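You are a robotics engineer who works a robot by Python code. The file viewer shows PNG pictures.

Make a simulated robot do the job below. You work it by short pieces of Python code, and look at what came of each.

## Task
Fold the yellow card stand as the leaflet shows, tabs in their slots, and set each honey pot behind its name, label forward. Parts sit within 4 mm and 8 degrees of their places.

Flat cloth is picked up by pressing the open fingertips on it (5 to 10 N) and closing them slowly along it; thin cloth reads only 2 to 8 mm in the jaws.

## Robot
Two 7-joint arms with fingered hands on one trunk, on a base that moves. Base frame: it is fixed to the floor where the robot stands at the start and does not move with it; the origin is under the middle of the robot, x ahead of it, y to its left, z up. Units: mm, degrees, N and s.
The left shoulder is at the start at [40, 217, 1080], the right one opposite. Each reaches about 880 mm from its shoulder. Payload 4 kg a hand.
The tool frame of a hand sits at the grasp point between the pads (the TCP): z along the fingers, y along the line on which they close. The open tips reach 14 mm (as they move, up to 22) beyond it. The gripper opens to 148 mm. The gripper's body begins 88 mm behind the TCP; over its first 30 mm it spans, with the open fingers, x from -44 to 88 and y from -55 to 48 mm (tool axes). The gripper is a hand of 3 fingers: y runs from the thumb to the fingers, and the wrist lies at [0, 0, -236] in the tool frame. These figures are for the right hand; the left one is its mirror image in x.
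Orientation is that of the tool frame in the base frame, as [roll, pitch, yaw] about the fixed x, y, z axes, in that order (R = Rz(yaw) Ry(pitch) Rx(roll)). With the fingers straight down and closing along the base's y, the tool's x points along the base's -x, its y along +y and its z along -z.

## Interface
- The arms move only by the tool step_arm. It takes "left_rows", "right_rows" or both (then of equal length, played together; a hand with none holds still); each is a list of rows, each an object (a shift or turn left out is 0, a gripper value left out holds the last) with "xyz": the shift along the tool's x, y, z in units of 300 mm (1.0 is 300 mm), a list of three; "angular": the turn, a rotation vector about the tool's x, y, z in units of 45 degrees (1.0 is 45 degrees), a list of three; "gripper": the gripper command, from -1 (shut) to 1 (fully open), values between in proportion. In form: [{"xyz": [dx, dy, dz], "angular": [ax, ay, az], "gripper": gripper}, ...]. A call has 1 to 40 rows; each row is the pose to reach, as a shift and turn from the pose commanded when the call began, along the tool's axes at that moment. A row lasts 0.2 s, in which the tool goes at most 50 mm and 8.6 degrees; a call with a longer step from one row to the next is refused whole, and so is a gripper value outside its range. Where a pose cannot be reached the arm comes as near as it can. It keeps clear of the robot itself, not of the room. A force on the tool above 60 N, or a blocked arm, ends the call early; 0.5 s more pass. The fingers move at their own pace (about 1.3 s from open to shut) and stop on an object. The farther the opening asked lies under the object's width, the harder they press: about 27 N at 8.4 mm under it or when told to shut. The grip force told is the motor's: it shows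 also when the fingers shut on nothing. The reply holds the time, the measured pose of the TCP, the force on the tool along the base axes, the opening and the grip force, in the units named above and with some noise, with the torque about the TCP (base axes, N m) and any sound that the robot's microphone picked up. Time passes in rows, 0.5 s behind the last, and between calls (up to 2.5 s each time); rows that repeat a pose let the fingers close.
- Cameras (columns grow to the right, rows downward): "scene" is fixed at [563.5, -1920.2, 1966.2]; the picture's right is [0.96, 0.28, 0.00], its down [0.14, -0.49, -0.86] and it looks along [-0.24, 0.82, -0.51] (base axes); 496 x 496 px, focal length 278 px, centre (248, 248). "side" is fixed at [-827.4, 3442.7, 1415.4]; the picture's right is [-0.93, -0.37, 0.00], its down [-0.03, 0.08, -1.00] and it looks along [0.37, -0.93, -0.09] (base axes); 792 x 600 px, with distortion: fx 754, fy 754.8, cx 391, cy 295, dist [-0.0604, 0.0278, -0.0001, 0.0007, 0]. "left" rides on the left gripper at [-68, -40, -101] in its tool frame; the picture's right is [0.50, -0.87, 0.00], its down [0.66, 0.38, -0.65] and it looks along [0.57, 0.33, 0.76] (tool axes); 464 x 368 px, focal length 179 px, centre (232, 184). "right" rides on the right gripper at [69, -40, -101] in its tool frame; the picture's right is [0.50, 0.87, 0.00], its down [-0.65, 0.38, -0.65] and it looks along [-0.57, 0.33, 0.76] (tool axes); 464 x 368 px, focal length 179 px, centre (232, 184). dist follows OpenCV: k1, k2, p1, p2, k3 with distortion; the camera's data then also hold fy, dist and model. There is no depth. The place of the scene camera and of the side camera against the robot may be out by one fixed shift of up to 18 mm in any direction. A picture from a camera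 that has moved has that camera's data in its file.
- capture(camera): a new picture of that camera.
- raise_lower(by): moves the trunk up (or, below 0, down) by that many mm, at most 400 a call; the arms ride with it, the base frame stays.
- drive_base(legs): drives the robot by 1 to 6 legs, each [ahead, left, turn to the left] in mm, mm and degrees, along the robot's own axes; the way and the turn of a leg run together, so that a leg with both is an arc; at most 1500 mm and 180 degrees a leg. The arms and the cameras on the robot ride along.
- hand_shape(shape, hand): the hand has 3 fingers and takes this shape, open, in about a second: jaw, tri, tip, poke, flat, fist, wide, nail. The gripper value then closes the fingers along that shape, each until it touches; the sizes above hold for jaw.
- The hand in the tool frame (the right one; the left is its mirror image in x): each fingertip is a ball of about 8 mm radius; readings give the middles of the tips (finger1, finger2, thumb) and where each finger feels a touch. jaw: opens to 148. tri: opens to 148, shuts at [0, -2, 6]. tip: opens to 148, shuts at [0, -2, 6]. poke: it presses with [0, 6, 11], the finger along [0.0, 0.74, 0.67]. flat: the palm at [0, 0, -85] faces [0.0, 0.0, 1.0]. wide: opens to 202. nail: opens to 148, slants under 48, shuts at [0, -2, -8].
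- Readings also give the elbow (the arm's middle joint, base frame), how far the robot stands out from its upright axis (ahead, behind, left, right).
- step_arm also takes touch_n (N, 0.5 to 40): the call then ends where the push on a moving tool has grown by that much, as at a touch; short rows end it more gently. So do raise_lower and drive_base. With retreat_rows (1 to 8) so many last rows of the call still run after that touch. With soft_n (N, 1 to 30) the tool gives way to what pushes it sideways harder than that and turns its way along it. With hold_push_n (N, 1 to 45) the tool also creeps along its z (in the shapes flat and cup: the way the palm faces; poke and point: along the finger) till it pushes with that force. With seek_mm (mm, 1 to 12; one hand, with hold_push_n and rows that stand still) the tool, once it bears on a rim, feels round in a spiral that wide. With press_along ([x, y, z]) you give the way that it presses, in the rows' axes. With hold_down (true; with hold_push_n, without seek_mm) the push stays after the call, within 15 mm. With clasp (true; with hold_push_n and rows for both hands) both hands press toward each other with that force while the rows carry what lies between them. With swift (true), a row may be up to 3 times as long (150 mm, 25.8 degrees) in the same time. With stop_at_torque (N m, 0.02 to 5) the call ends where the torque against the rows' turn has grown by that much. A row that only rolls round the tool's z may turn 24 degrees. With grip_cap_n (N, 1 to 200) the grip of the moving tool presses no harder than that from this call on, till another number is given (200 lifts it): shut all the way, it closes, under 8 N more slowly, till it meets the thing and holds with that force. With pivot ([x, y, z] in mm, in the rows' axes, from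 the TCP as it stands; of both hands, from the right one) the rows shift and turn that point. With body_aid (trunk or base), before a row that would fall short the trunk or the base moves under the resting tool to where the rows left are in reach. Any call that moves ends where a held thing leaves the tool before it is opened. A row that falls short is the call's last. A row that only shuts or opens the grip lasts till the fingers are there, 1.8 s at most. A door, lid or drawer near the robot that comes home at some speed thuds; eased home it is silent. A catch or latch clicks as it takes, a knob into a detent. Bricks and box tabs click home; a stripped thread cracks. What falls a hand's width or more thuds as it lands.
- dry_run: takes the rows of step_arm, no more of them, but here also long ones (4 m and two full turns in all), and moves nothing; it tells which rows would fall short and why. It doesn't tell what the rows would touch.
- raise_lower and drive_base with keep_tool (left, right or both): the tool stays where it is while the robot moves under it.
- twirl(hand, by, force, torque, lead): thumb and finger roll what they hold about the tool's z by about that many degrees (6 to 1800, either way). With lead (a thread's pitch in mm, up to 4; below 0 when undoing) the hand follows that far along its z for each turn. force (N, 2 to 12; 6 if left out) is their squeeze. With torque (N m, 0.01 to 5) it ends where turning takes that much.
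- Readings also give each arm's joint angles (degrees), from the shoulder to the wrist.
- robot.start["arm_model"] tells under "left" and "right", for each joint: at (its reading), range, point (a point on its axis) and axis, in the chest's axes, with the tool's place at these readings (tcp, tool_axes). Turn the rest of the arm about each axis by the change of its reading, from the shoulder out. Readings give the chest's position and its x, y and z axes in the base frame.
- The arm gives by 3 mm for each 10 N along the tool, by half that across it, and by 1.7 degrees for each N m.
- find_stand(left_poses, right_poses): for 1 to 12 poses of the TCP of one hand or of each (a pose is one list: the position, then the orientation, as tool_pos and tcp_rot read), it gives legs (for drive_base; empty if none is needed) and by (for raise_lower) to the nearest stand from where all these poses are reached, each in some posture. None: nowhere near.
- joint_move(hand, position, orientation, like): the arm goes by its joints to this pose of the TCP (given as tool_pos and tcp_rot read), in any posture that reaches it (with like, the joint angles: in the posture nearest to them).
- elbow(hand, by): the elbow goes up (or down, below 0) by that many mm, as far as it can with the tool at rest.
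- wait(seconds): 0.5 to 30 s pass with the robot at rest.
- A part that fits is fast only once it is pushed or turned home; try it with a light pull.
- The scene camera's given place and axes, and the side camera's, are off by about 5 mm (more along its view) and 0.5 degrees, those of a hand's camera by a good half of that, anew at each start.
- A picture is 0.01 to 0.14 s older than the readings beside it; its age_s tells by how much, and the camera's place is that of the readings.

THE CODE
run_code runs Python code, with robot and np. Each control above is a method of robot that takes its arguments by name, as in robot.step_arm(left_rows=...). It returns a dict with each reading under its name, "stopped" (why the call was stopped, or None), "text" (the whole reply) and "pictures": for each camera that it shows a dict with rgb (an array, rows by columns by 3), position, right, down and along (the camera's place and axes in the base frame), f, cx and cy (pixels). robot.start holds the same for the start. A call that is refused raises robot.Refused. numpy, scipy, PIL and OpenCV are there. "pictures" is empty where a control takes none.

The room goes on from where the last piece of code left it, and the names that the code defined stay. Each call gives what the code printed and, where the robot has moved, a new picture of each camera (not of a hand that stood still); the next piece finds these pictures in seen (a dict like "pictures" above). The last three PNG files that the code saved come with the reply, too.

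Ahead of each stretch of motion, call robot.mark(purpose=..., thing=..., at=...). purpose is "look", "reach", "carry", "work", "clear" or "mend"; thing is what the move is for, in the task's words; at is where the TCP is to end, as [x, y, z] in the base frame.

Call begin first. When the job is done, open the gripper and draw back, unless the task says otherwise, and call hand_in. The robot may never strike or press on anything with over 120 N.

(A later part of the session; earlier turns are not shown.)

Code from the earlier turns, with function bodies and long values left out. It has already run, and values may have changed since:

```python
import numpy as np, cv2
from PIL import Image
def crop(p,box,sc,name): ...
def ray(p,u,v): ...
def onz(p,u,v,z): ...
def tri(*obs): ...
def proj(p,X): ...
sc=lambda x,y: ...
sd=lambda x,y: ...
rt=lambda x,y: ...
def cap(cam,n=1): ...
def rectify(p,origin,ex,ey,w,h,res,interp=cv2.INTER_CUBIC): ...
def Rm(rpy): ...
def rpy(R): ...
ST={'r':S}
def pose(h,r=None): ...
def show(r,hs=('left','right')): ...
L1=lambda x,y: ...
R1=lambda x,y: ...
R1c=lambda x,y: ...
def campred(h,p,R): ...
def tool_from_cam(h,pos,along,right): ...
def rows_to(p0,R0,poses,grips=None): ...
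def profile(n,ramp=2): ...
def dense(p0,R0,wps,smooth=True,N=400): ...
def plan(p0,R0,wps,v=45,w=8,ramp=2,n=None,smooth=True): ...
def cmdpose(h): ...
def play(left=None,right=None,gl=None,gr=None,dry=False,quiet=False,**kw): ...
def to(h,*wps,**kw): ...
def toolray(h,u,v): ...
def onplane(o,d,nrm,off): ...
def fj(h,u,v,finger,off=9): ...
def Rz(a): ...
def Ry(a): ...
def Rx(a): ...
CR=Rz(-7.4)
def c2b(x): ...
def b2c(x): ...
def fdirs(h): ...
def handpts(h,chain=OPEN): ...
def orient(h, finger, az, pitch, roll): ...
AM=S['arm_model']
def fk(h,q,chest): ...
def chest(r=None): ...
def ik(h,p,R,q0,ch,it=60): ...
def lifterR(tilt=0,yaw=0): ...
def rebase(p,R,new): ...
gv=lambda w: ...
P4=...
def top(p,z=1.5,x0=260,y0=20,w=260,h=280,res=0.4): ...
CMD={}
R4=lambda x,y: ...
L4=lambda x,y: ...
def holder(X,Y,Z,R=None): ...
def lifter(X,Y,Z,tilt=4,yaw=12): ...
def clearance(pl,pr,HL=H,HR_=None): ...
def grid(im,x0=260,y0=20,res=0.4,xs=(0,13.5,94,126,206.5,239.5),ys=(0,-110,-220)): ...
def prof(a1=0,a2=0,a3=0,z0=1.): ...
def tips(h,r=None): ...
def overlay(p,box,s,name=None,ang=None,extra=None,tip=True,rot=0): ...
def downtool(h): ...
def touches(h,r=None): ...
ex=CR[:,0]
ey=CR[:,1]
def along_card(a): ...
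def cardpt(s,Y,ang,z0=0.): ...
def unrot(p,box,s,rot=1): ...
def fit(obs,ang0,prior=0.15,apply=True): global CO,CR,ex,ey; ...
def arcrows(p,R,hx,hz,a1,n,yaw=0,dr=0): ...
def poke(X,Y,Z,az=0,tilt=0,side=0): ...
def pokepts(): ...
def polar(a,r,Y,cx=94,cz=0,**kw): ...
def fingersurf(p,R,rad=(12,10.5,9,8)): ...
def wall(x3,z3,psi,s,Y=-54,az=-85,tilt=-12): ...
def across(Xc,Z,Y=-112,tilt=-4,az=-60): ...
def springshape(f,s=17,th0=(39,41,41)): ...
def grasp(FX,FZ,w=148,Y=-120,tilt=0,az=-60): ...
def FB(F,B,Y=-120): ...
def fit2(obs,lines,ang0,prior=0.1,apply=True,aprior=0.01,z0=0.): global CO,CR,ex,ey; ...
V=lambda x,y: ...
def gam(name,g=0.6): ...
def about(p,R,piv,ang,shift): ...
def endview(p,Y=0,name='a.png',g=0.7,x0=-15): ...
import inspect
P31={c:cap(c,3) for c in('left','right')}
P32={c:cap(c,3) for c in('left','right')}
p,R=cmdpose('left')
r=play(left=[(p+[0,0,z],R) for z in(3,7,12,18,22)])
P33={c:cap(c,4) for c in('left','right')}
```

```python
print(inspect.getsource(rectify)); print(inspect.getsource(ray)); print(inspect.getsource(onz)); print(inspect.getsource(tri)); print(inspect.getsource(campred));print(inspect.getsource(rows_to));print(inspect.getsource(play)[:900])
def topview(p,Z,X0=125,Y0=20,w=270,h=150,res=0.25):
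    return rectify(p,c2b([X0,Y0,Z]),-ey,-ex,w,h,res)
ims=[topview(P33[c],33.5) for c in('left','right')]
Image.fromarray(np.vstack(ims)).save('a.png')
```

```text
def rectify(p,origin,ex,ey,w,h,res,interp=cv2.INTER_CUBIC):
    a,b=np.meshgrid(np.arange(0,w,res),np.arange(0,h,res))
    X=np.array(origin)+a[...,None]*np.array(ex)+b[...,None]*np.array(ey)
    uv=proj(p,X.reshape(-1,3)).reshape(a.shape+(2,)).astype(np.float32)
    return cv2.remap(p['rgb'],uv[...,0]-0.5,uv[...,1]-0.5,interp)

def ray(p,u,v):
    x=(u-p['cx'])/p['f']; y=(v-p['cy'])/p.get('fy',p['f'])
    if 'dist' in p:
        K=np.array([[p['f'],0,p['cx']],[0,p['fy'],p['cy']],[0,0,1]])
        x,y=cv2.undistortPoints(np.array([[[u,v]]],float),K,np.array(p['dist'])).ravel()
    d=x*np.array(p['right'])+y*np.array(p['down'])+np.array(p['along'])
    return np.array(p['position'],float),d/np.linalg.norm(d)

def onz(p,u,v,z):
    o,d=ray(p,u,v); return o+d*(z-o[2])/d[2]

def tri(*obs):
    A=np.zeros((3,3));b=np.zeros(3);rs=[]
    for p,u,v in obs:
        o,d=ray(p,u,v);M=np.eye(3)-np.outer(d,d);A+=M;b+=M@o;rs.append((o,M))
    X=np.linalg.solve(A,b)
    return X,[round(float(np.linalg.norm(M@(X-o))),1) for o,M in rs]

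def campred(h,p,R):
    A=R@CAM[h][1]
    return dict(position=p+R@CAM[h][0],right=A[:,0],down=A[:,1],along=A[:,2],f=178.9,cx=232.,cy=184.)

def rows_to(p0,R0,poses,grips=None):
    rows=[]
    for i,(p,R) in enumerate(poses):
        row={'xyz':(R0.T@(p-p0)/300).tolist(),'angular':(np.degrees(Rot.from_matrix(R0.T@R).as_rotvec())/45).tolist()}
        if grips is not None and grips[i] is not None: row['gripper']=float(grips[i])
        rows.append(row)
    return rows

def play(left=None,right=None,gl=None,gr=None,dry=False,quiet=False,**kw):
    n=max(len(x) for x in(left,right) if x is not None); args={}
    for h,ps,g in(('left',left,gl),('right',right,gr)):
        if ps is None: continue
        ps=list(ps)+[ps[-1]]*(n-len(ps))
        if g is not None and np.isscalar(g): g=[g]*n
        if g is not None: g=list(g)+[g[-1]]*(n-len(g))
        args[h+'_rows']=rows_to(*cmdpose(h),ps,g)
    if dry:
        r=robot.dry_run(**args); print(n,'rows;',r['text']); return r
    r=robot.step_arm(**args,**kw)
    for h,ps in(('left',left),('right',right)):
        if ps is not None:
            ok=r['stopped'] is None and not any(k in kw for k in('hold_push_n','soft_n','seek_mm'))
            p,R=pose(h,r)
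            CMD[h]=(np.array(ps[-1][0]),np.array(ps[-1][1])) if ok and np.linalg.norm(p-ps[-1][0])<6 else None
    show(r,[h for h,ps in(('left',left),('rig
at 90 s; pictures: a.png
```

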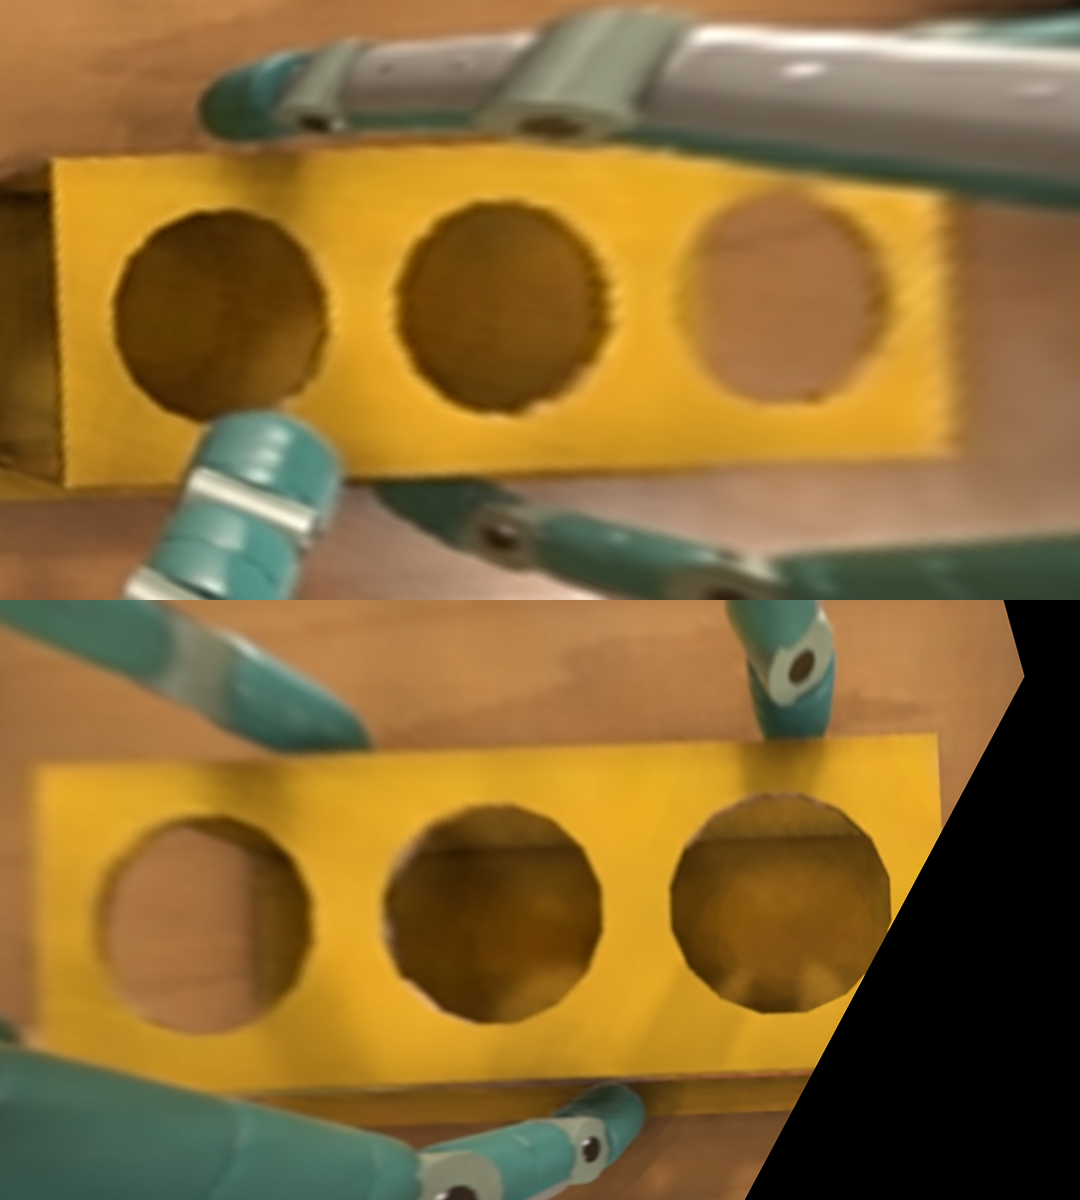

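```python
sc_=cap('scene',24)
POT={'red':np.array([1010,-501,980.]),'purple':np.array([979,-569,980.]),'green':np.array([953,-652,980.])}
print({k:proj(sc_,v)[0].round(1) for k,v in POT.items()})
a=Image.fromarray(gam(sc_['rgb'],0.7) if True else sc_['rgb']).crop((365,265,415,335)).resize((700,980),Image.BICUBIC); a.save('a.png')
ims=[]
for P_,c in((P4,'left'),(P4,'right'),(P33,'left')):
    p=P_[c]; mid=POT['purple']-[0,0,30]; d=mid-p['position']; d/=np.linalg.norm(d)
    rr_=np.cross(d,[0,0,1]); rr_/=np.linalg.norm(rr_); dn=np.cross(d,rr_)
    print(c,p['position'],np.linalg.norm(mid-p['position']))
    ims.append(rectify(p,mid-rr_*170-dn*80,rr_,dn,340,150,0.33))
Image.fromarray(np.vstack(ims)).save('b.png')
```

```text
{'red': array([394.7, 285.9]), 'purple': array([390.4, 292.4]), 'green': array([387.3, 301.4])}
Traceback (most recent call last):
  File "code66", line 5, in <module>
    a=Image.fromarray(gam(sc_['rgb'],0.7) if True else sc_['rgb']).crop((365,265,415,335)).resize((700,980),Image.BICUBIC); a.save('a.png')
                      ~~~^^^^^^^^^^^^^^^^
  File "code53", line 20, in gam
    im=np.array(Image.open(name)); Image.fromarray(np.clip((im/255.)**g*255,0,255).astype(np.uint8)).save(name)
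                ~~~~~~~~~~^^^^^^
AttributeError: 'numpy.ndarray' object has no attribute 'read'. Did you mean: 'real'?
at 90 s; pictures: none, as the robot has not moved
```

```python
def G(im,g=0.7): return np.clip((im/255.)**g*255,0,255).astype(np.uint8)
a=Image.fromarray(G(sc_['rgb'])).crop((365,265,415,335)).resize((700,980),Image.BICUBIC); a.save('a.png')
def facing(p,mid,w,h,res):
    d=mid-p['position']; d=d/np.linalg.norm(d)
    rr_=np.cross(d,[0,0,1]); rr_/=np.linalg.norm(rr_); dn=np.cross(d,rr_)
    return rectify(p,mid-rr_*w/2-dn*h/2,rr_,dn,w,h,res)
ims=[]
for P_,c in((P4,'left'),(P4,'right'),(P33,'left')):
    p=P_[c]; mid=POT['purple']-[0,0,30]
    print(c,p['position'],np.linalg.norm(mid-p['position']))
    ims.append(G(facing(p,mid,340,150,0.33)))
Image.fromarray(np.vstack(ims)).save('b.png')
```

```text
left [ 837.4  -11.5 1140.4] 605.8951807037254
right [ 781.  -227.7 1188.8] 461.21050508417517
left [ 728.5   87.1 1090.8] 716.2695721584158
at 90 s; pictures: a.png, b.png
```

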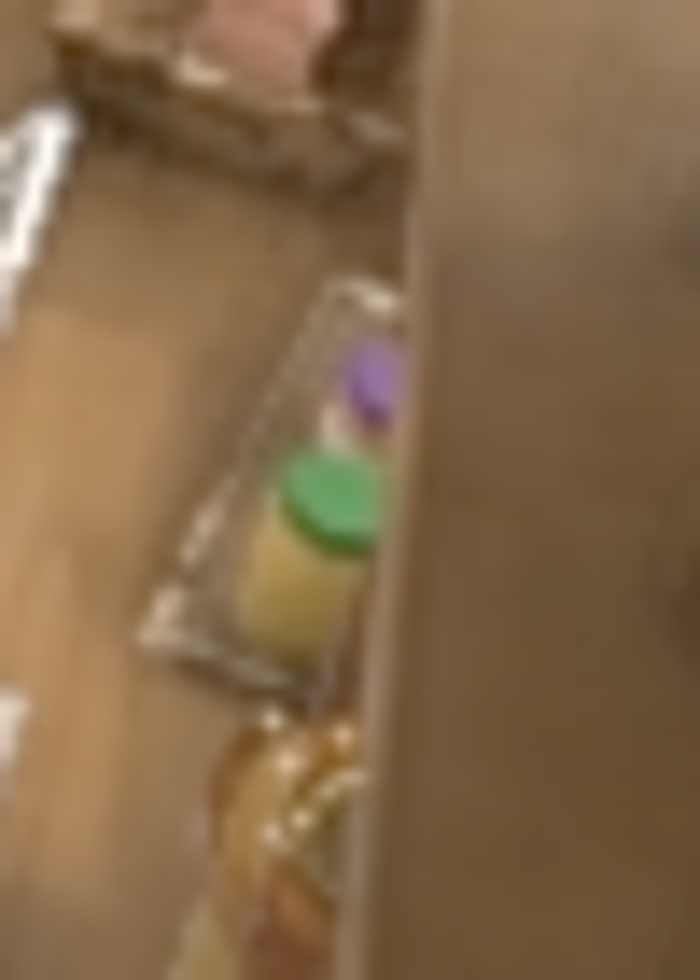

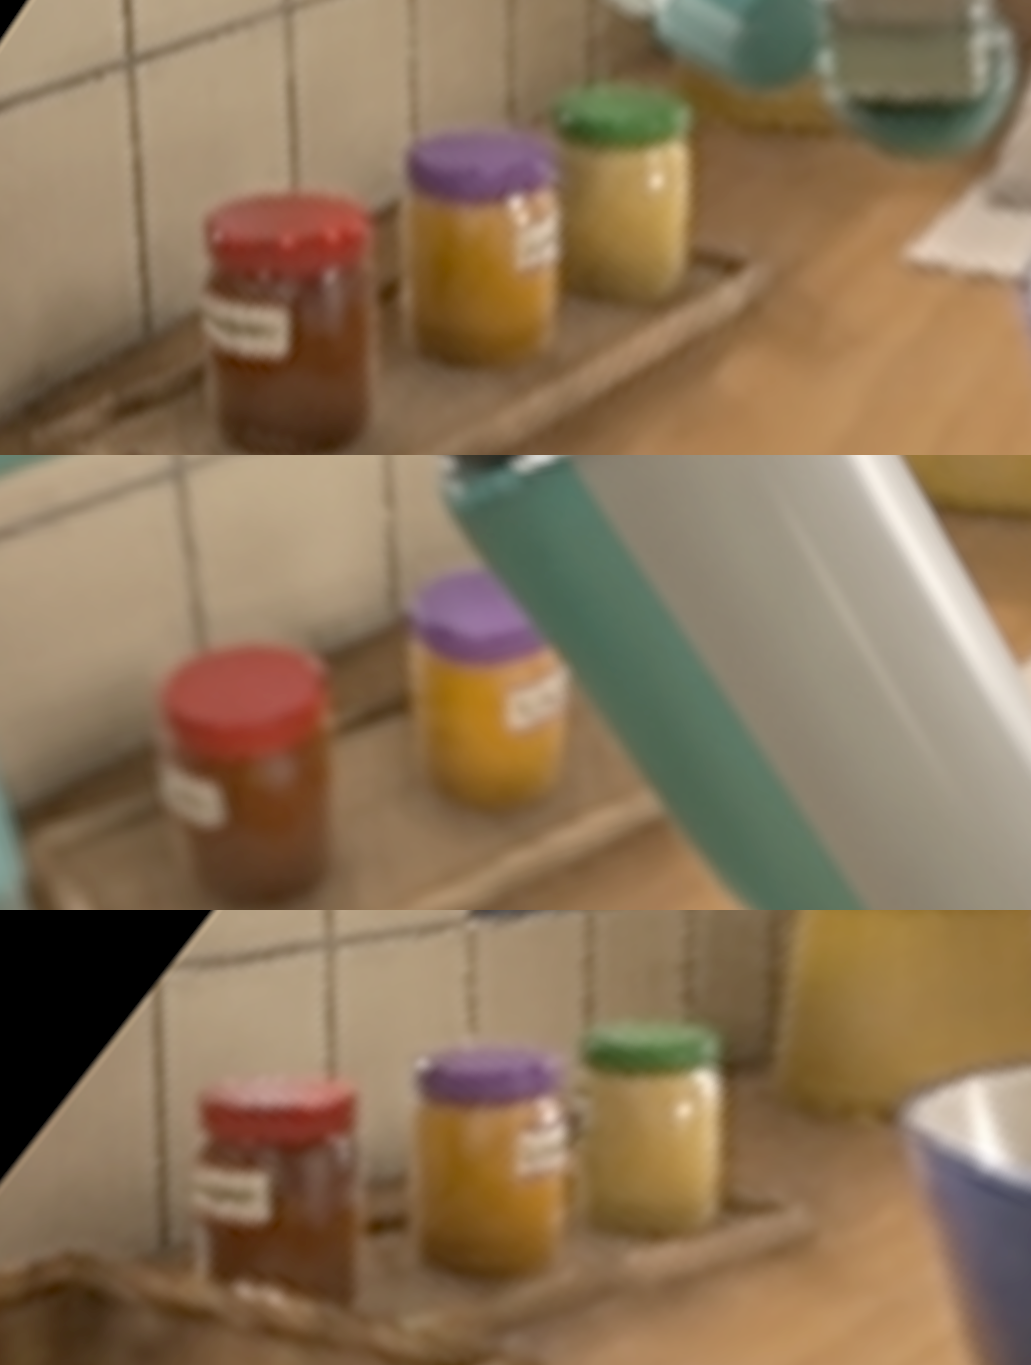

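```python
for j in AM['right']['joints'] if 'joints' in AM['right'] else [AM['right']]: print(j)
sd_=cap('side',12)
Image.fromarray(G(sd_['rgb'])).crop((320,180,480,350)).resize((1120,1190),Image.BICUBIC).save('a.png')
Image.fromarray(G(P33['left']['rgb'])).crop((224,0,464,150)).resize((1200,750),Image.BICUBIC).save('b.png')
Image.fromarray(G(P4['right']['rgb'])).resize((1160,920),Image.BICUBIC).save('c.png')
```

```text
{'at': [126.5, 47.04, -82.42, 104.33, -119.33, 153.25, 92.44], 'range': [[-66.0, 170.0], [-23.0, 147.0], [-147.0, 147.0], [2.0, 144.0], [-164.0, 164.0], [-164.0, 164.0], [-172.0, 172.0]], 'point': [[35.5, -145.6, 1.1], [35.5, -215.8, 1.1], [95.3, -295.9, 45.9], [250.0, -462.6, 166.4], [300.9, -404.6, 219.8], [367.4, -246.7, 299.4], [367.8, -246.7, 244.4]], 'axis': [[0.0, -1.0, 0.0007], [0.5982, -0.0006, -0.8014], [0.5461, -0.7315, 0.4082], [-0.6703, -0.0894, 0.7367], [0.3516, 0.8359, 0.4214], [-0.0331, 0.8648, -0.501], [0.0073, -0.0006, -1.0]], 'slides': [False, False, False, False, False, False, False], 'tcp': [369.1, -246.8, 63.7], 'tool_axes': [[-1.0, 0.0002, -0.0073], [0.0002, 1.0, -0.0006], [0.0073, -0.0006, -1.0]]}
at 90 s; pictures: a.png, b.png, c.png
```

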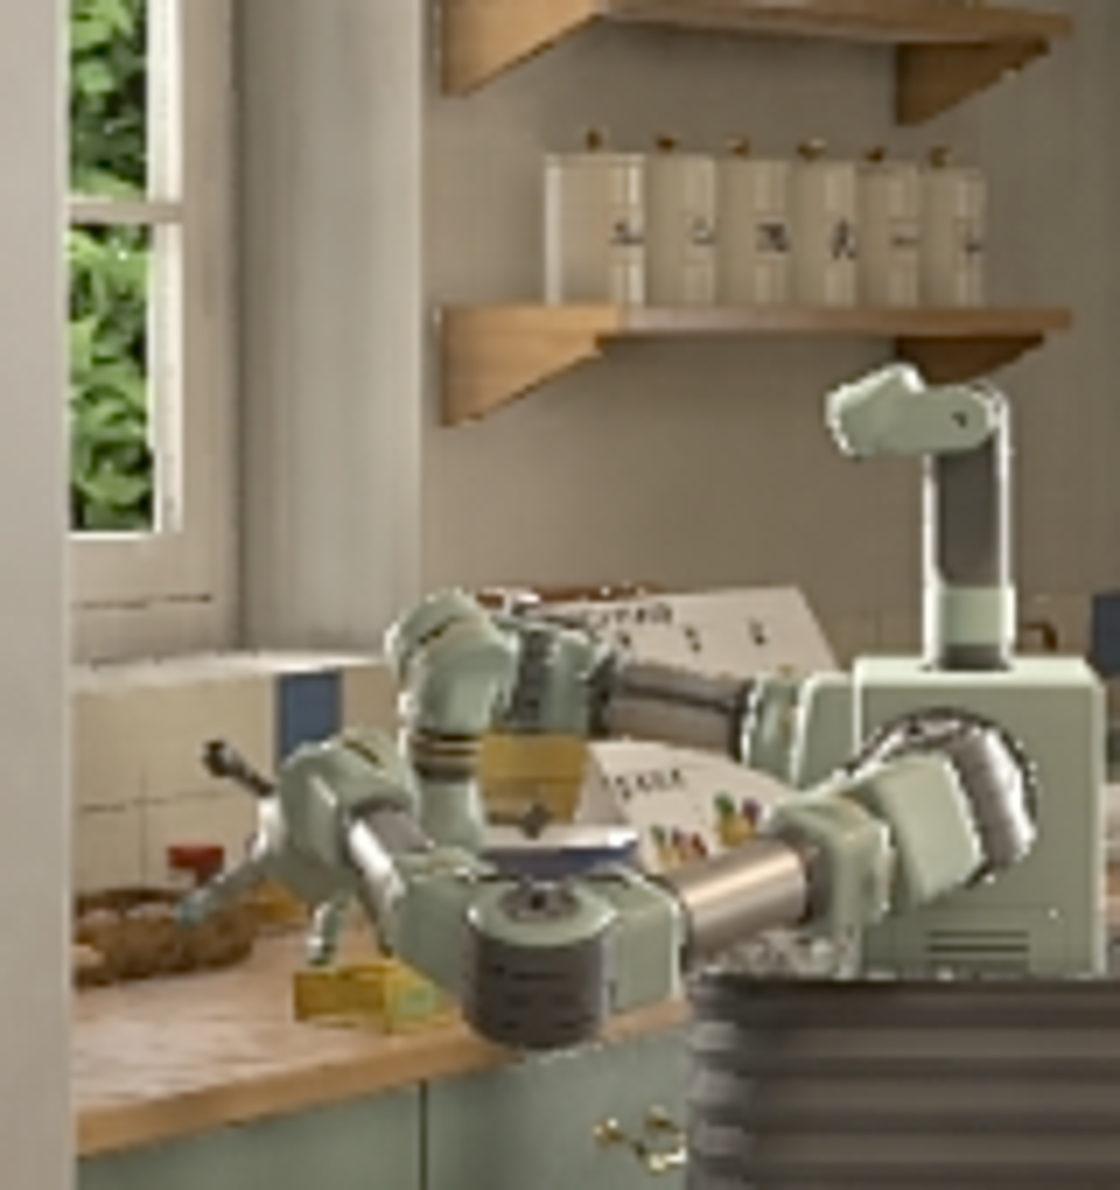

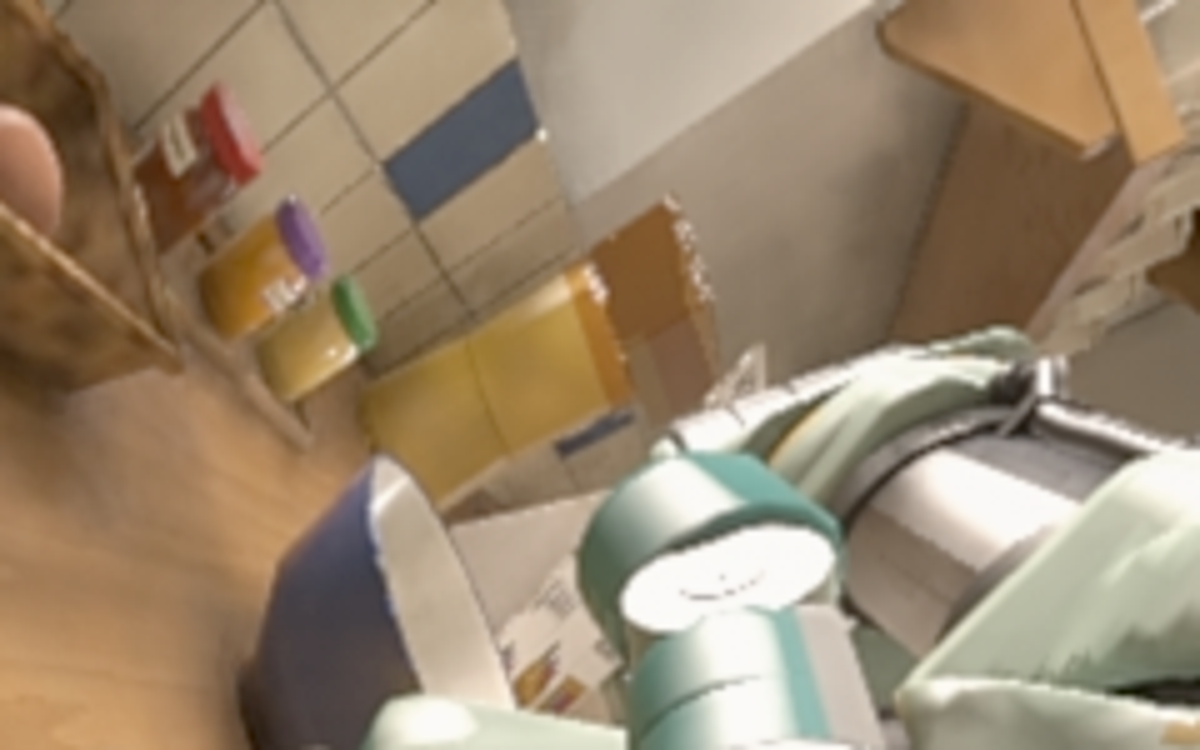

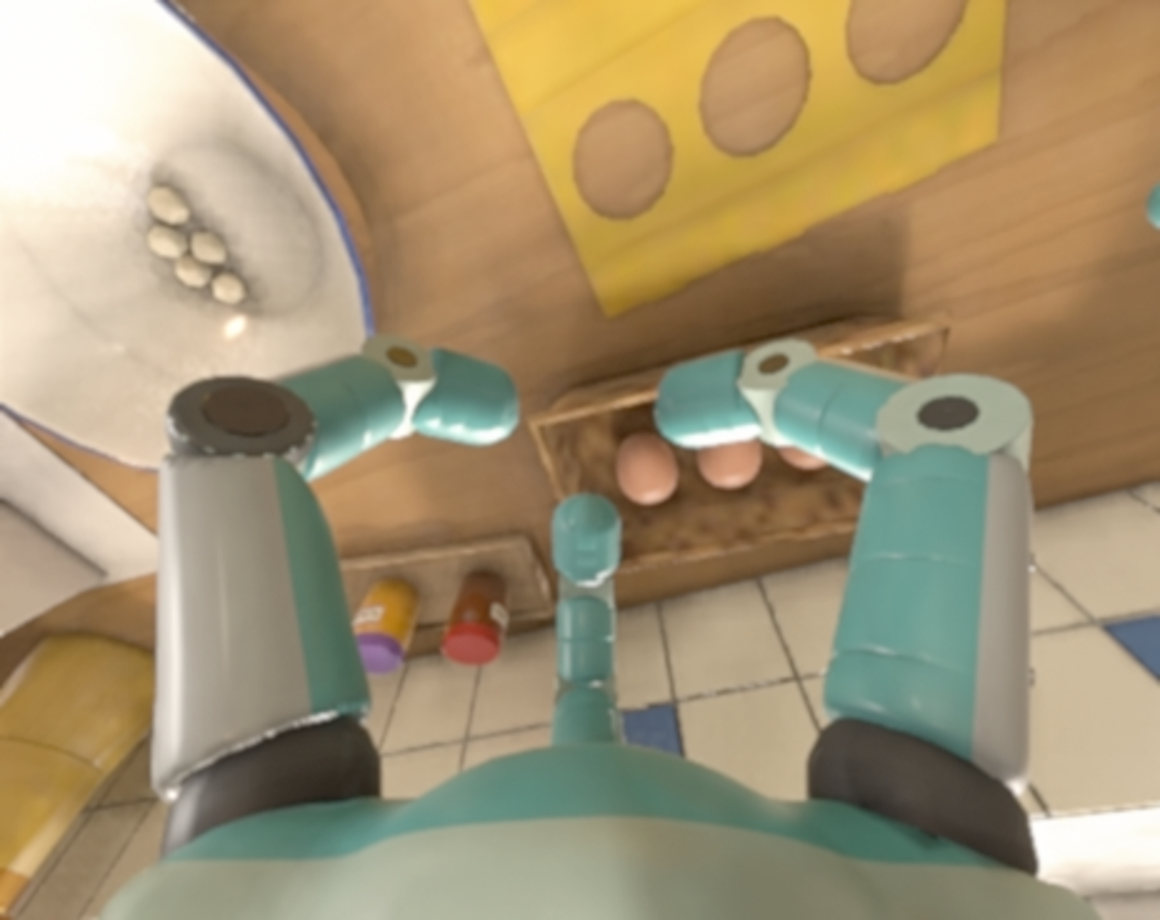

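```python
NW=np.array([0.983,-0.185,0])
print('shelf corner',tri((sd_,408.6,227.9),(P33['left'],451,33)))
print('bracket bottom',tri((sd_,384.3,240.7),(P33['left'],400,7)))
for u,v in((660,601),(760,581),(1060,506),(540,626)):
    X=onz(P4['right'],u/2.5,v/2.5,899.5); print('wall foot',X.round(),(X@NW).round())
print('jar foot',onz(P4['right'],75/2.5,636/2.5,899.5),onz(P4['right'],150/2.5,660/2.5,899.5),onz(P33['left'],224+365/5,410/5,899.5))
print('jar top',tri((P33['left'],224+690/5,260/5),(sd_,320+570/7,180+592/7)))
print({k:(v@NW).round() for k,v in POT.items()})
def Rv(psi):
    # upright hand, camera at azimuth psi
    R0=np.diag([-1.,1,-1]); c=R0@np.array([69,-40,0.]); return Rz(psi-np.degrees(np.arctan2(c[1],c[0])))@R0
HOLE={'green':c2b([45,-34,0]),'purple':c2b([47.5,-104.5,0]),'red':c2b([50,-175.5,0])}
print(HOLE)
ps=[]
for k,psi in(('purple',178),('red',60),('green',-10)):
    for z in(970,1060): ps.append([*POT[k][:2],z,*rpy(Rv(psi))])
for k in HOLE: ps.append([*HOLE[k][:2],965,*rpy(Rv(169))])
print(robot.find_stand(right_poses=[[float(x) for x in p] for p in ps]))
```

```text
shelf corner (array([  840.1, -1051.5,  1414.4]), [0.0, 0.0])
bracket bottom (array([ 1045.7, -1145. ,  1331.4]), [1.2, 1.2])
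wall foot [1150. -364.  900.] 1198.0
wall foot [1175. -266.  900.] 1204.0
wall foot [1218.  -15.  900.] 1201.0
wall foot [1119. -492.  900.] 1191.0
jar foot [ 859.2 -934.8  899.5] [ 929.5 -913.3  899.5] [ 966.2 -941.8  899.5]
jar top (array([  993.3, -1310.4,  1176.2]), [10.1, 10.1])
{'red': np.float64(1086.0), 'purple': np.float64(1068.0), 'green': np.float64(1057.0)}
{'green': array([684.4, -57.8, 901. ]), 'purple': array([ 671. , -127.1,  901. ]), 'red': array([ 657.6, -196.9,  901. ])}
{'stopped': None, 'text': 'legs: [[-75.0, -150.0, 0.0], [0.0, 0.0, 30.0]]\nby: 200.0', 'legs': [[-75.0, -150.0, 0.0], [0.0, 0.0, 30.0]], 'by': 200.0, 'pictures': {}}
at 90 s; pictures: scene, side
```

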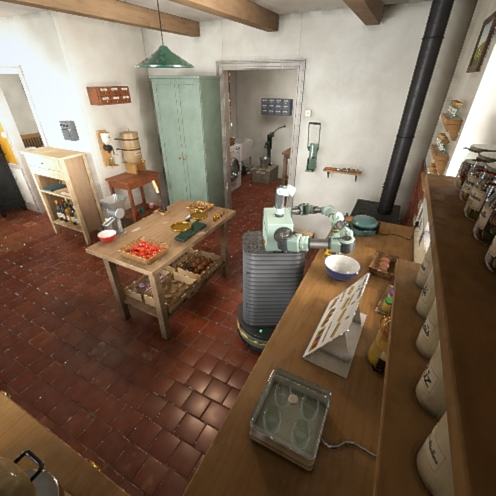

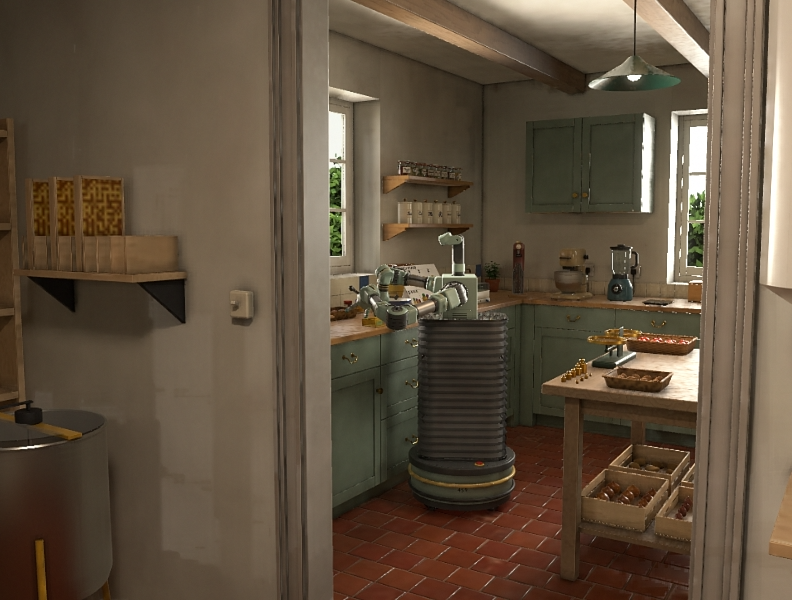

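```python
B0=np.array([246,-187.7,0]); TW=np.array([-0.185,-0.983,0])
def chest_at(s,hd,up,nrm=0):
    b=B0+TW*s+NW*nrm; return b+Rz(hd)@np.array([3.5,-2.5,1077.5+up]),Rz(hd)
SH=np.array([35.5,-215.8,1.1])
for s in(0,60,120,170):
    for hd in(30,40,48):
        for up in(100,170):
            cp,cR=chest_at(s,hd,up); sh=cp+cR@SH
            d=[np.linalg.norm(np.r_[POT[k][:2],z+236]-sh) for k in POT for z in(970,1060)]
            e=[np.linalg.norm(np.r_[HOLE[k][:2],970+236]-sh) for k in HOLE]
            print(s,hd,up,sh.round(),np.round(d),np.round(e))
q=ST['r']['right_joint angles']
for q4 in(2,10,20,30,40,50):
    qq=list(q);qq[3]=q4; _,_,pts,_=fk('right',qq,chest()); print(q4,np.linalg.norm(pts[5]-pts[1]).round())
```

```text
0 30 100 [ 389. -357. 1179.] [638. 648. 628. 638. 637. 647.] [422. 365. 314.]
0 30 170 [ 389. -357. 1249.] [639. 639. 628. 629. 638. 638.] [423. 367. 316.]
0 40 100 [ 416. -330. 1179.] [619. 629. 612. 623. 627. 637.] [383. 327. 277.]
0 40 170 [ 416. -330. 1249.] [619. 620. 613. 613. 627. 628.] [384. 328. 279.]
0 48 100 [ 434. -305. 1179.] [609. 619. 606. 617. 625. 635.] [353. 297. 250.]
0 48 170 [ 434. -305. 1249.] [610. 610. 607. 607. 626. 626.] [354. 299. 252.]
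60 30 100 [ 378. -416. 1179.] [638. 649. 621. 631. 622. 633.] [472. 413. 357.]
60 30 170 [ 378. -416. 1249.] [639. 640. 622. 622. 623. 623.] [474. 414. 358.]
60 40 100 [ 405. -389. 1179.] [616. 626. 602. 613. 608. 619.] [434. 374. 318.]
60 40 170 [ 405. -389. 1249.] [617. 617. 603. 603. 609. 610.] [435. 376. 320.]
60 48 100 [ 423. -364. 1179.] [603. 614. 593. 604. 604. 614.] [403. 344. 289.]
60 48 170 [ 423. -364. 1249.] [604. 604. 594. 594. 605. 605.] [404. 345. 291.]
120 30 100 [ 367. -475. 1179.] [644. 654. 620. 630. 613. 624.] [525. 463. 404.]
120 30 170 [ 367. -475. 1249.] [645. 646. 621. 621. 614. 614.] [526. 464. 405.]
120 40 100 [ 394. -448. 1179.] [619. 629. 598. 609. 596. 607.] [487. 425. 365.]
120 40 170 [ 394. -448. 1249.] [620. 620. 599. 599. 597. 597.] [488. 426. 366.]
120 48 100 [ 412. -423. 1179.] [604. 614. 586. 597. 588. 599.] [456. 394. 335.]
120 48 170 [ 412. -423. 1249.] [604. 605. 587. 587. 589. 589.] [457. 395. 336.]
170 30 100 [ 357. -524. 1179.] [654. 663. 624. 634. 610. 620.] [570. 507. 445.]
170 30 170 [ 357. -524. 1249.] [654. 655. 625. 625. 611. 611.] [571. 508. 446.]
170 40 100 [ 385. -497. 1179.] [626. 636. 599. 610. 590. 601.] [532. 469. 407.]
170 40 170 [ 385. -497. 1249.] [627. 627. 600. 600. 591. 591.] [533. 470. 408.]
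170 48 100 [ 403. -472. 1179.] [608. 619. 585. 596. 580. 591.] [501. 438. 376.]
170 48 170 [ 403. -472. 1249.] [609. 610. 586. 586. 580. 581.] [503. 439. 377.]
2 644.0
10 646.0
20 644.0
30 637.0
40 625.0
50 609.0
at 90 s; pictures: none, as the robot has not moved
```

```python
p,R=cmdpose('right')
robot.mark(purpose='clear',thing='yellow card stand',at=(p+[0,0,45]).round().tolist())
r=play(right=[(p+[0,0,z]-ex*min(z,8)*0.1,R) for z in(2,8,20,34,45)],gr=gv(138))
robot.mark(purpose='reach',thing='purple honey pot',at=[979,-569,1060])
r=robot.raise_lower(by=165,keep_tool='left'); show(r); CMD['left']=CMD['right']=None
P34={c:cap(c,3) for c in('left','right')}
```

```text
t 91.2 stopped None base [246.0, -187.7, 17.7] chest [249.6, -189.4, 1077.5]
right [684.8, -142.4, 973.2] [-175.1, 7.4, -160.2] F [-0.1, 0.4, 0.2] M [-0.01, 0.03, -0.01] w 135.9 g 0.0 jaw
   q [103.7, 25.2, -81.8, 114.2, -126.2, 127.9, 132.6] elbow [704.8, -403.6, 1161.2] tips [[67.3, 38.2, 5.8], [-67.0, 38.2, 6.2], [-0.1, -76.9, 5.8]]
  * right joints allow a turn about the tool's z of [60.0, -310.0]
TEXT ["right joints allow a turn about the tool's z of: [60.0, -310.0]"]
t 94.5 stopped None base [246.0, -187.7, 17.7] chest [251.4, -188.4, 1240.9]
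left [721.3, -14.7, 1012.0] [-108.1, 9.0, -150.0] F [-0.7, -0.8, 0.4] M [0.03, 0.02, -0.01] w 148.1 g 0.0 jaw
   q [50.8, 44.4, -63.5, 107.9, -86.5, 34.7, -59.5] elbow [359.9, 319.5, 1078.7] tips [[-71.0, 40.5, 6.0], [70.7, 41.8, 5.6], [-0.2, -82.5, 6.7]]
right [683.0, -142.0, 1136.8] [-175.1, 7.4, -160.2] F [-0.4, 0.9, -0.6] M [-0.04, -0.03, -0.01] w 135.9 g 0.0 jaw
   q [103.4, 25.0, -81.4, 114.2, -126.6, 128.5, 132.4] elbow [707.3, -405.4, 1325.5] tips [[67.3, 38.2, 5.8], [-67.0, 38.2, 6.2], [-0.1, -76.9, 5.8]]
at 94 s; pictures: scene, right, side
```

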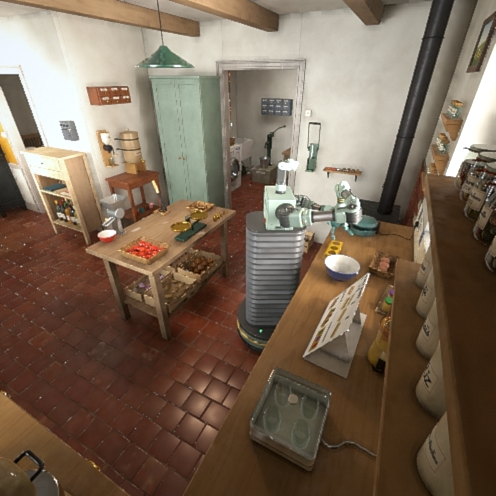

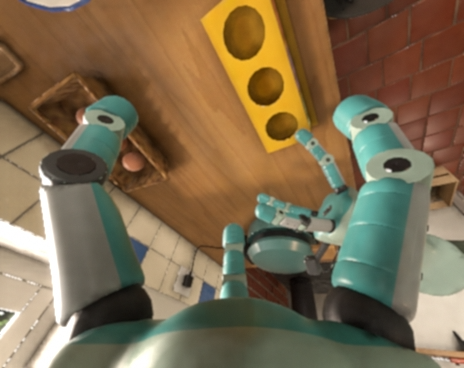

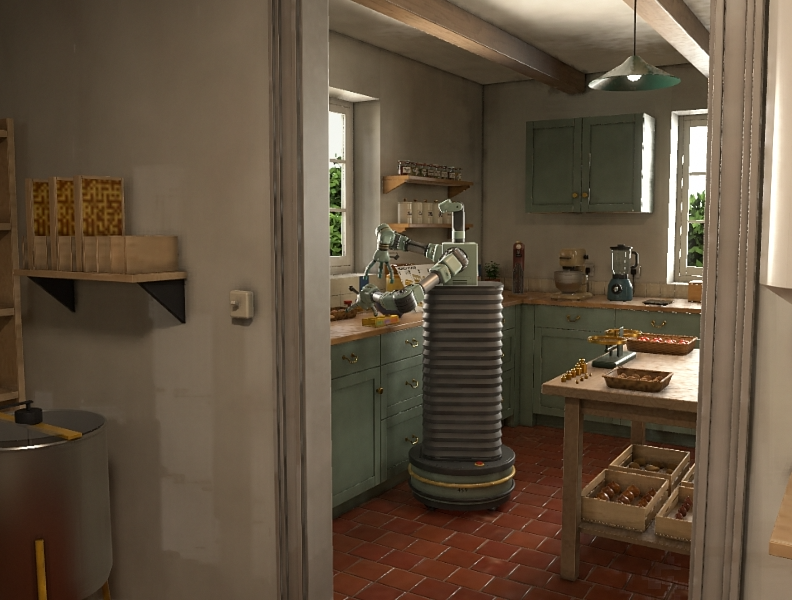

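```python
r=robot.drive_base(legs=[[-67.6,-75,27.3]],keep_tool='right'); show(r); CMD['left']=CMD['right']=None
print(np.r_[r['robot x, y, heading'][:2],0]@NW, r['stands out'])
P35={c:cap(c,4) for c in('left','right')}
Image.fromarray(P35['left']['rgb']).resize((1160,920),Image.LANCZOS).save('b.png')
Image.fromarray(np.vstack([topview(P35[c],35) for c in('left','right')])).save('a.png')
print(P35['left']['position'])
```

```text
t 99.0 stopped None base [229.1, -287.3, 45.3] chest [231.8, -283.6, 1241.2]
left [568.8, 87.9, 1012.9] [-108.2, 8.9, -122.7] F [0.4, -0.4, 0.7] M [0.0, 0.04, 0.0] w 148.1 g 0.1 jaw
   q [50.9, 44.4, -63.4, 107.9, -86.5, 34.8, -59.5] elbow [94.0, 220.6, 1075.4] tips [[-71.0, 40.5, 6.0], [70.7, 41.8, 5.6], [-0.2, -82.5, 6.7]]
right [683.3, -139.7, 1135.6] [-175.3, 7.3, -160.2] F [-0.6, 0.0, -1.0] M [-0.03, 0.0, -0.01] w 135.9 g 0.1 jaw
   q [104.5, 44.0, -82.8, 118.8, -128.7, 134.2, 141.6] elbow [764.9, -381.9, 1316.1] tips [[67.3, 38.2, 5.8], [-67.0, 38.2, 6.2], [-0.1, -76.9, 5.8]]
278.3558 [593.0, 276.0, 530.0, 516.0]
[ 529.5  179.6 1090.7]
at 99 s; pictures: scene, left, side, b.png, a.png
```

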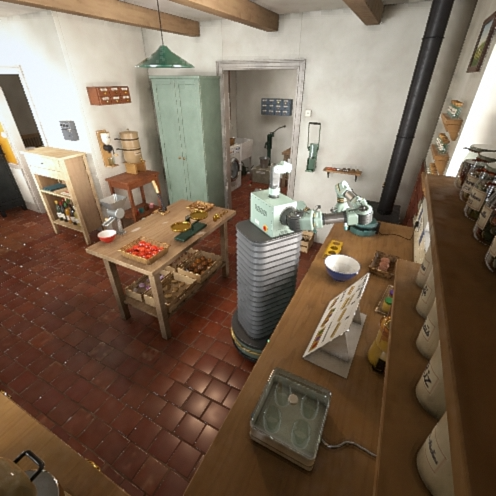

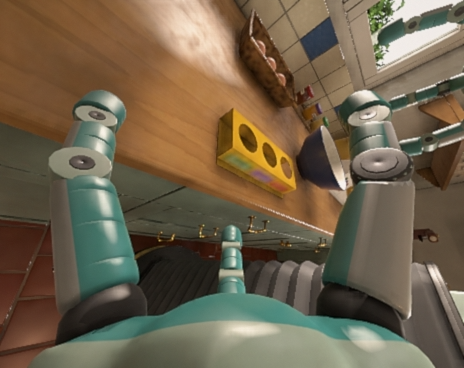

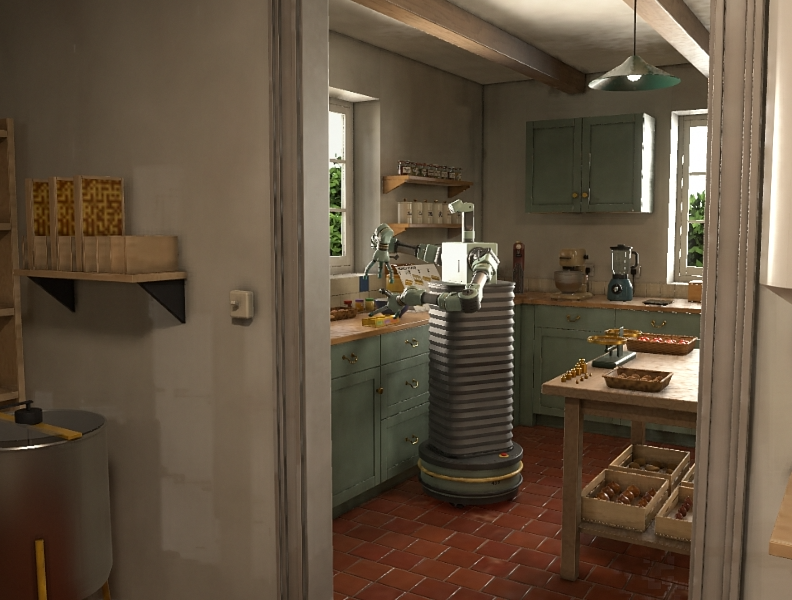

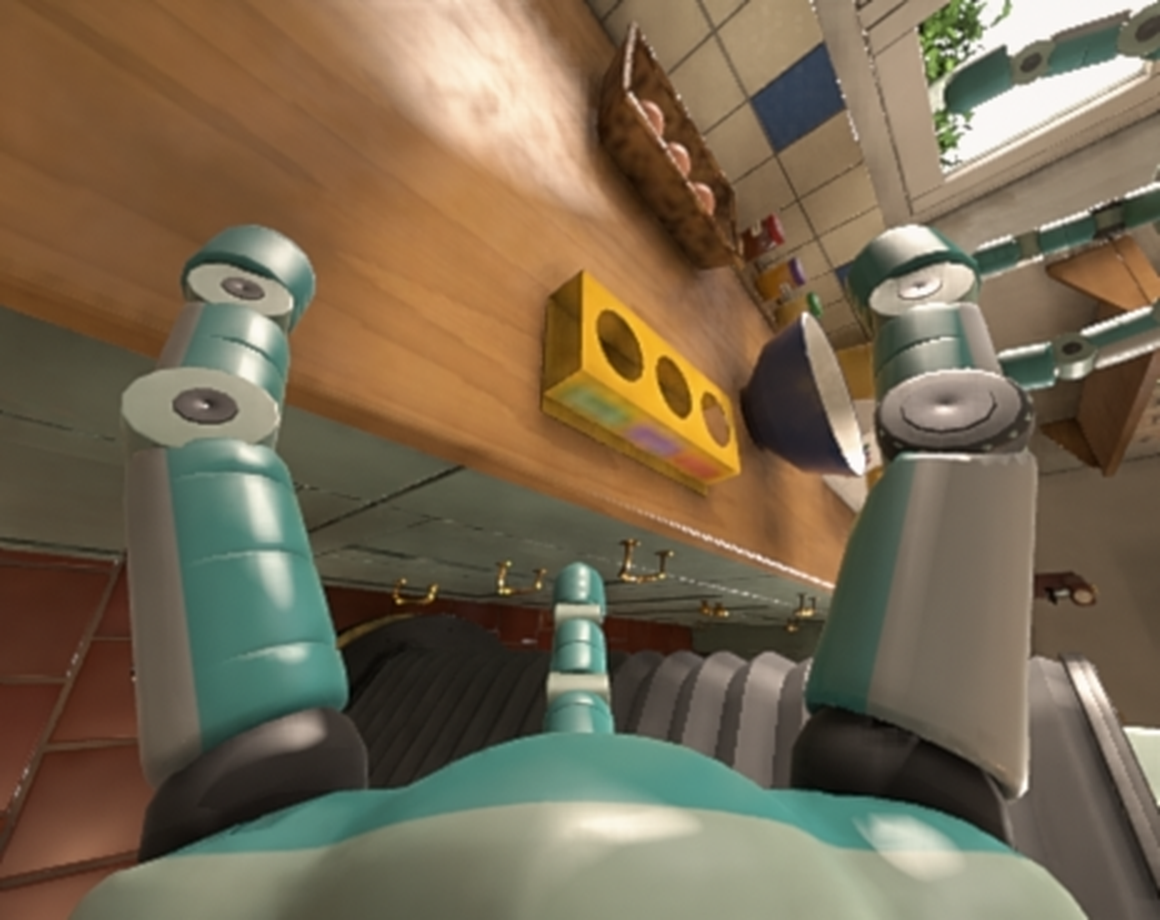

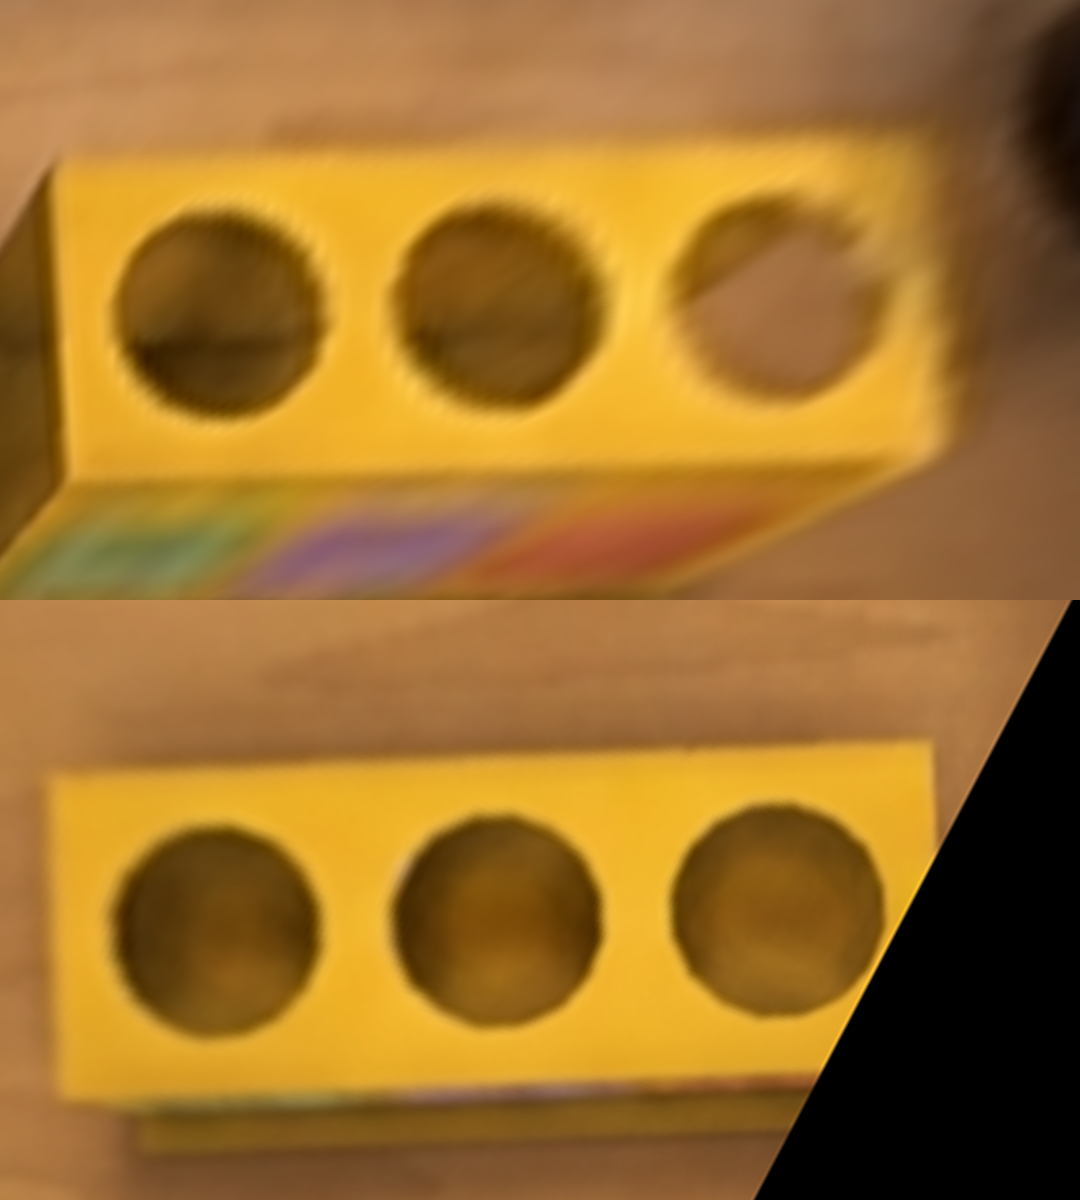

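```python
SO=c2b([47.6,-104.8,0]); SR=CR@Rz(2.0); sx,sy=SR[:,0],SR[:,1]
FRONT=np.degrees(np.arctan2(-sx[1],-sx[0])); print(SO,FRONT)
HOLE={'green':SO+70*sy,'purple':SO.copy(),'red':SO-70*sy}
def P3(xy,z): return np.array([xy[0],xy[1],z],float)
view=(np.array([899,-560,1045.]),Rv(-142))
cp_=campred('right',*view)
print({k:(proj(cp_,v)[0].round(),proj(cp_,v-[0,0,30])[0].round()) for k,v in POT.items()})
pth=to('right',(np.array([800,-400,1095.]),Rv(-138)),view,v=48)
play(right=pth,dry=True)
for k,psi,psi2 in(('purple',-142,-151),('green',-35,144),('red',58,167)):
    print(k,robot.find_stand(right_poses=[[float(x) for x in [*P3(POT[k],z),*rpy(Rv(psi))]] for z in(975,1060)]+[[float(x) for x in [*P3(HOLE[k],z),*rpy(Rv(psi2))]] for z in(972,1060)])['text'])
```

```text
[ 671.1 -127.4  901. ] 169.07999266775073
{'red': (array([217., 215.]), array([218., 200.])), 'purple': (array([185., 180.]), array([189., 165.])), 'green': (array([119., 121.]), array([132., 110.]))}
13 rows; every row is in reach
right fingertips at the last pose, as now bent (base frame): [[828.0, -531.0, 1040.0], [960.0, -513.0, 1040.0], [910.0, -636.0, 1040.0]]
purple legs: [[-75.0, -75.0, 0.0], [0.0, 0.0, 15.0]]
by: 0.0
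green legs: [[-75.0, -75.0, 0.0], [0.0, 0.0, 15.0]]
by: 0.0
red legs: [[-75.0, -75.0, 0.0], [0.0, 0.0, 15.0]]
by: 0.0
at 99 s; pictures: scene, side
```

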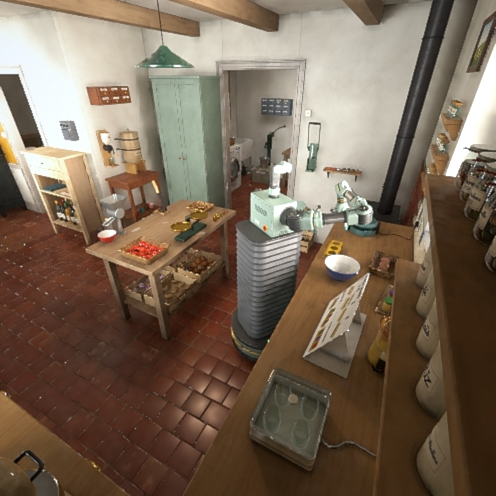

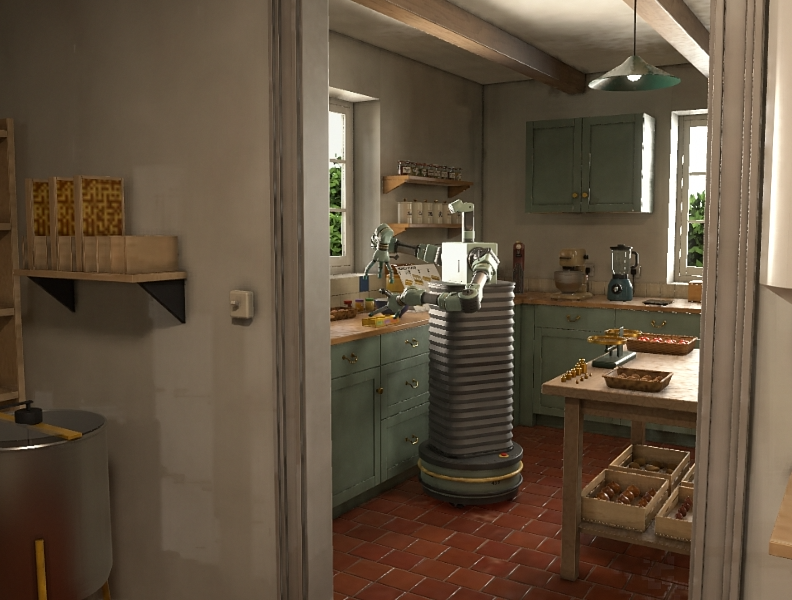

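```python
def drywp(wps):
    r=robot.dry_run(right_rows=rows_to(*cmdpose('right'),wps)); print(r['text'])
drywp([view,(P3(POT['purple'],1030),Rv(-142)),(P3(POT['purple'],975),Rv(-142)),(P3(POT['purple'],1080),Rv(-142)),(P3(HOLE['purple'],1040),Rv(-151)),(P3(HOLE['purple'],972),Rv(-151))])
drywp([(P3(POT['green'],1060),Rv(-35)),(P3(POT['green'],975),Rv(-35)),(P3(POT['green'],1080),Rv(-35)),(P3([830,-340],1100),Rv(55)),(P3(HOLE['green'],1060),Rv(144)),(P3(HOLE['green'],972),Rv(144))])
drywp([(P3([850,-400],1080),Rv(-40)),(P3(POT['red'],1060),Rv(58)),(P3(POT['red'],975),Rv(58)),(P3(POT['red'],1080),Rv(58)),(P3([830,-300],1100),Rv(110)),(P3(HOLE['red'],1060),Rv(167)),(P3(HOLE['red'],972),Rv(167))])
```

```text
every row is in reach
right fingertips at the last pose, as now bent (base frame): [[605.0, -88.0, 968.0], [739.0, -90.0, 968.0], [670.0, -204.0, 968.0]]
right hand would fall short: row 4, 5, 6 (row 4: joint 5, 7 at its end (1 is at the shoulder); short by 80.0 mm and 64.0 degrees; another posture of the arm reaches the last pose; with body_aid the robot looks for a place from which the rows are in reach)
right fingertips at the last pose, as now bent (base frame): [[692.0, 18.0, 968.0], [746.0, -104.0, 968.0], [614.0, -90.0, 968.0]]
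right hand would fall short: row 2, 3, 4, 5, 6, 7 (row 2: joint 5, 7 at its end (1 is at the shoulder); short by 30.0 mm and 42.0 degrees; another posture of the arm reaches the last pose; with body_aid the robot looks for a place from which the rows are in reach)
right fingertips at the last pose, as now bent (base frame): [[635.0, -122.0, 968.0], [733.0, -214.0, 968.0], [605.0, -252.0, 968.0]]
at 99 s; pictures: scene, side
```

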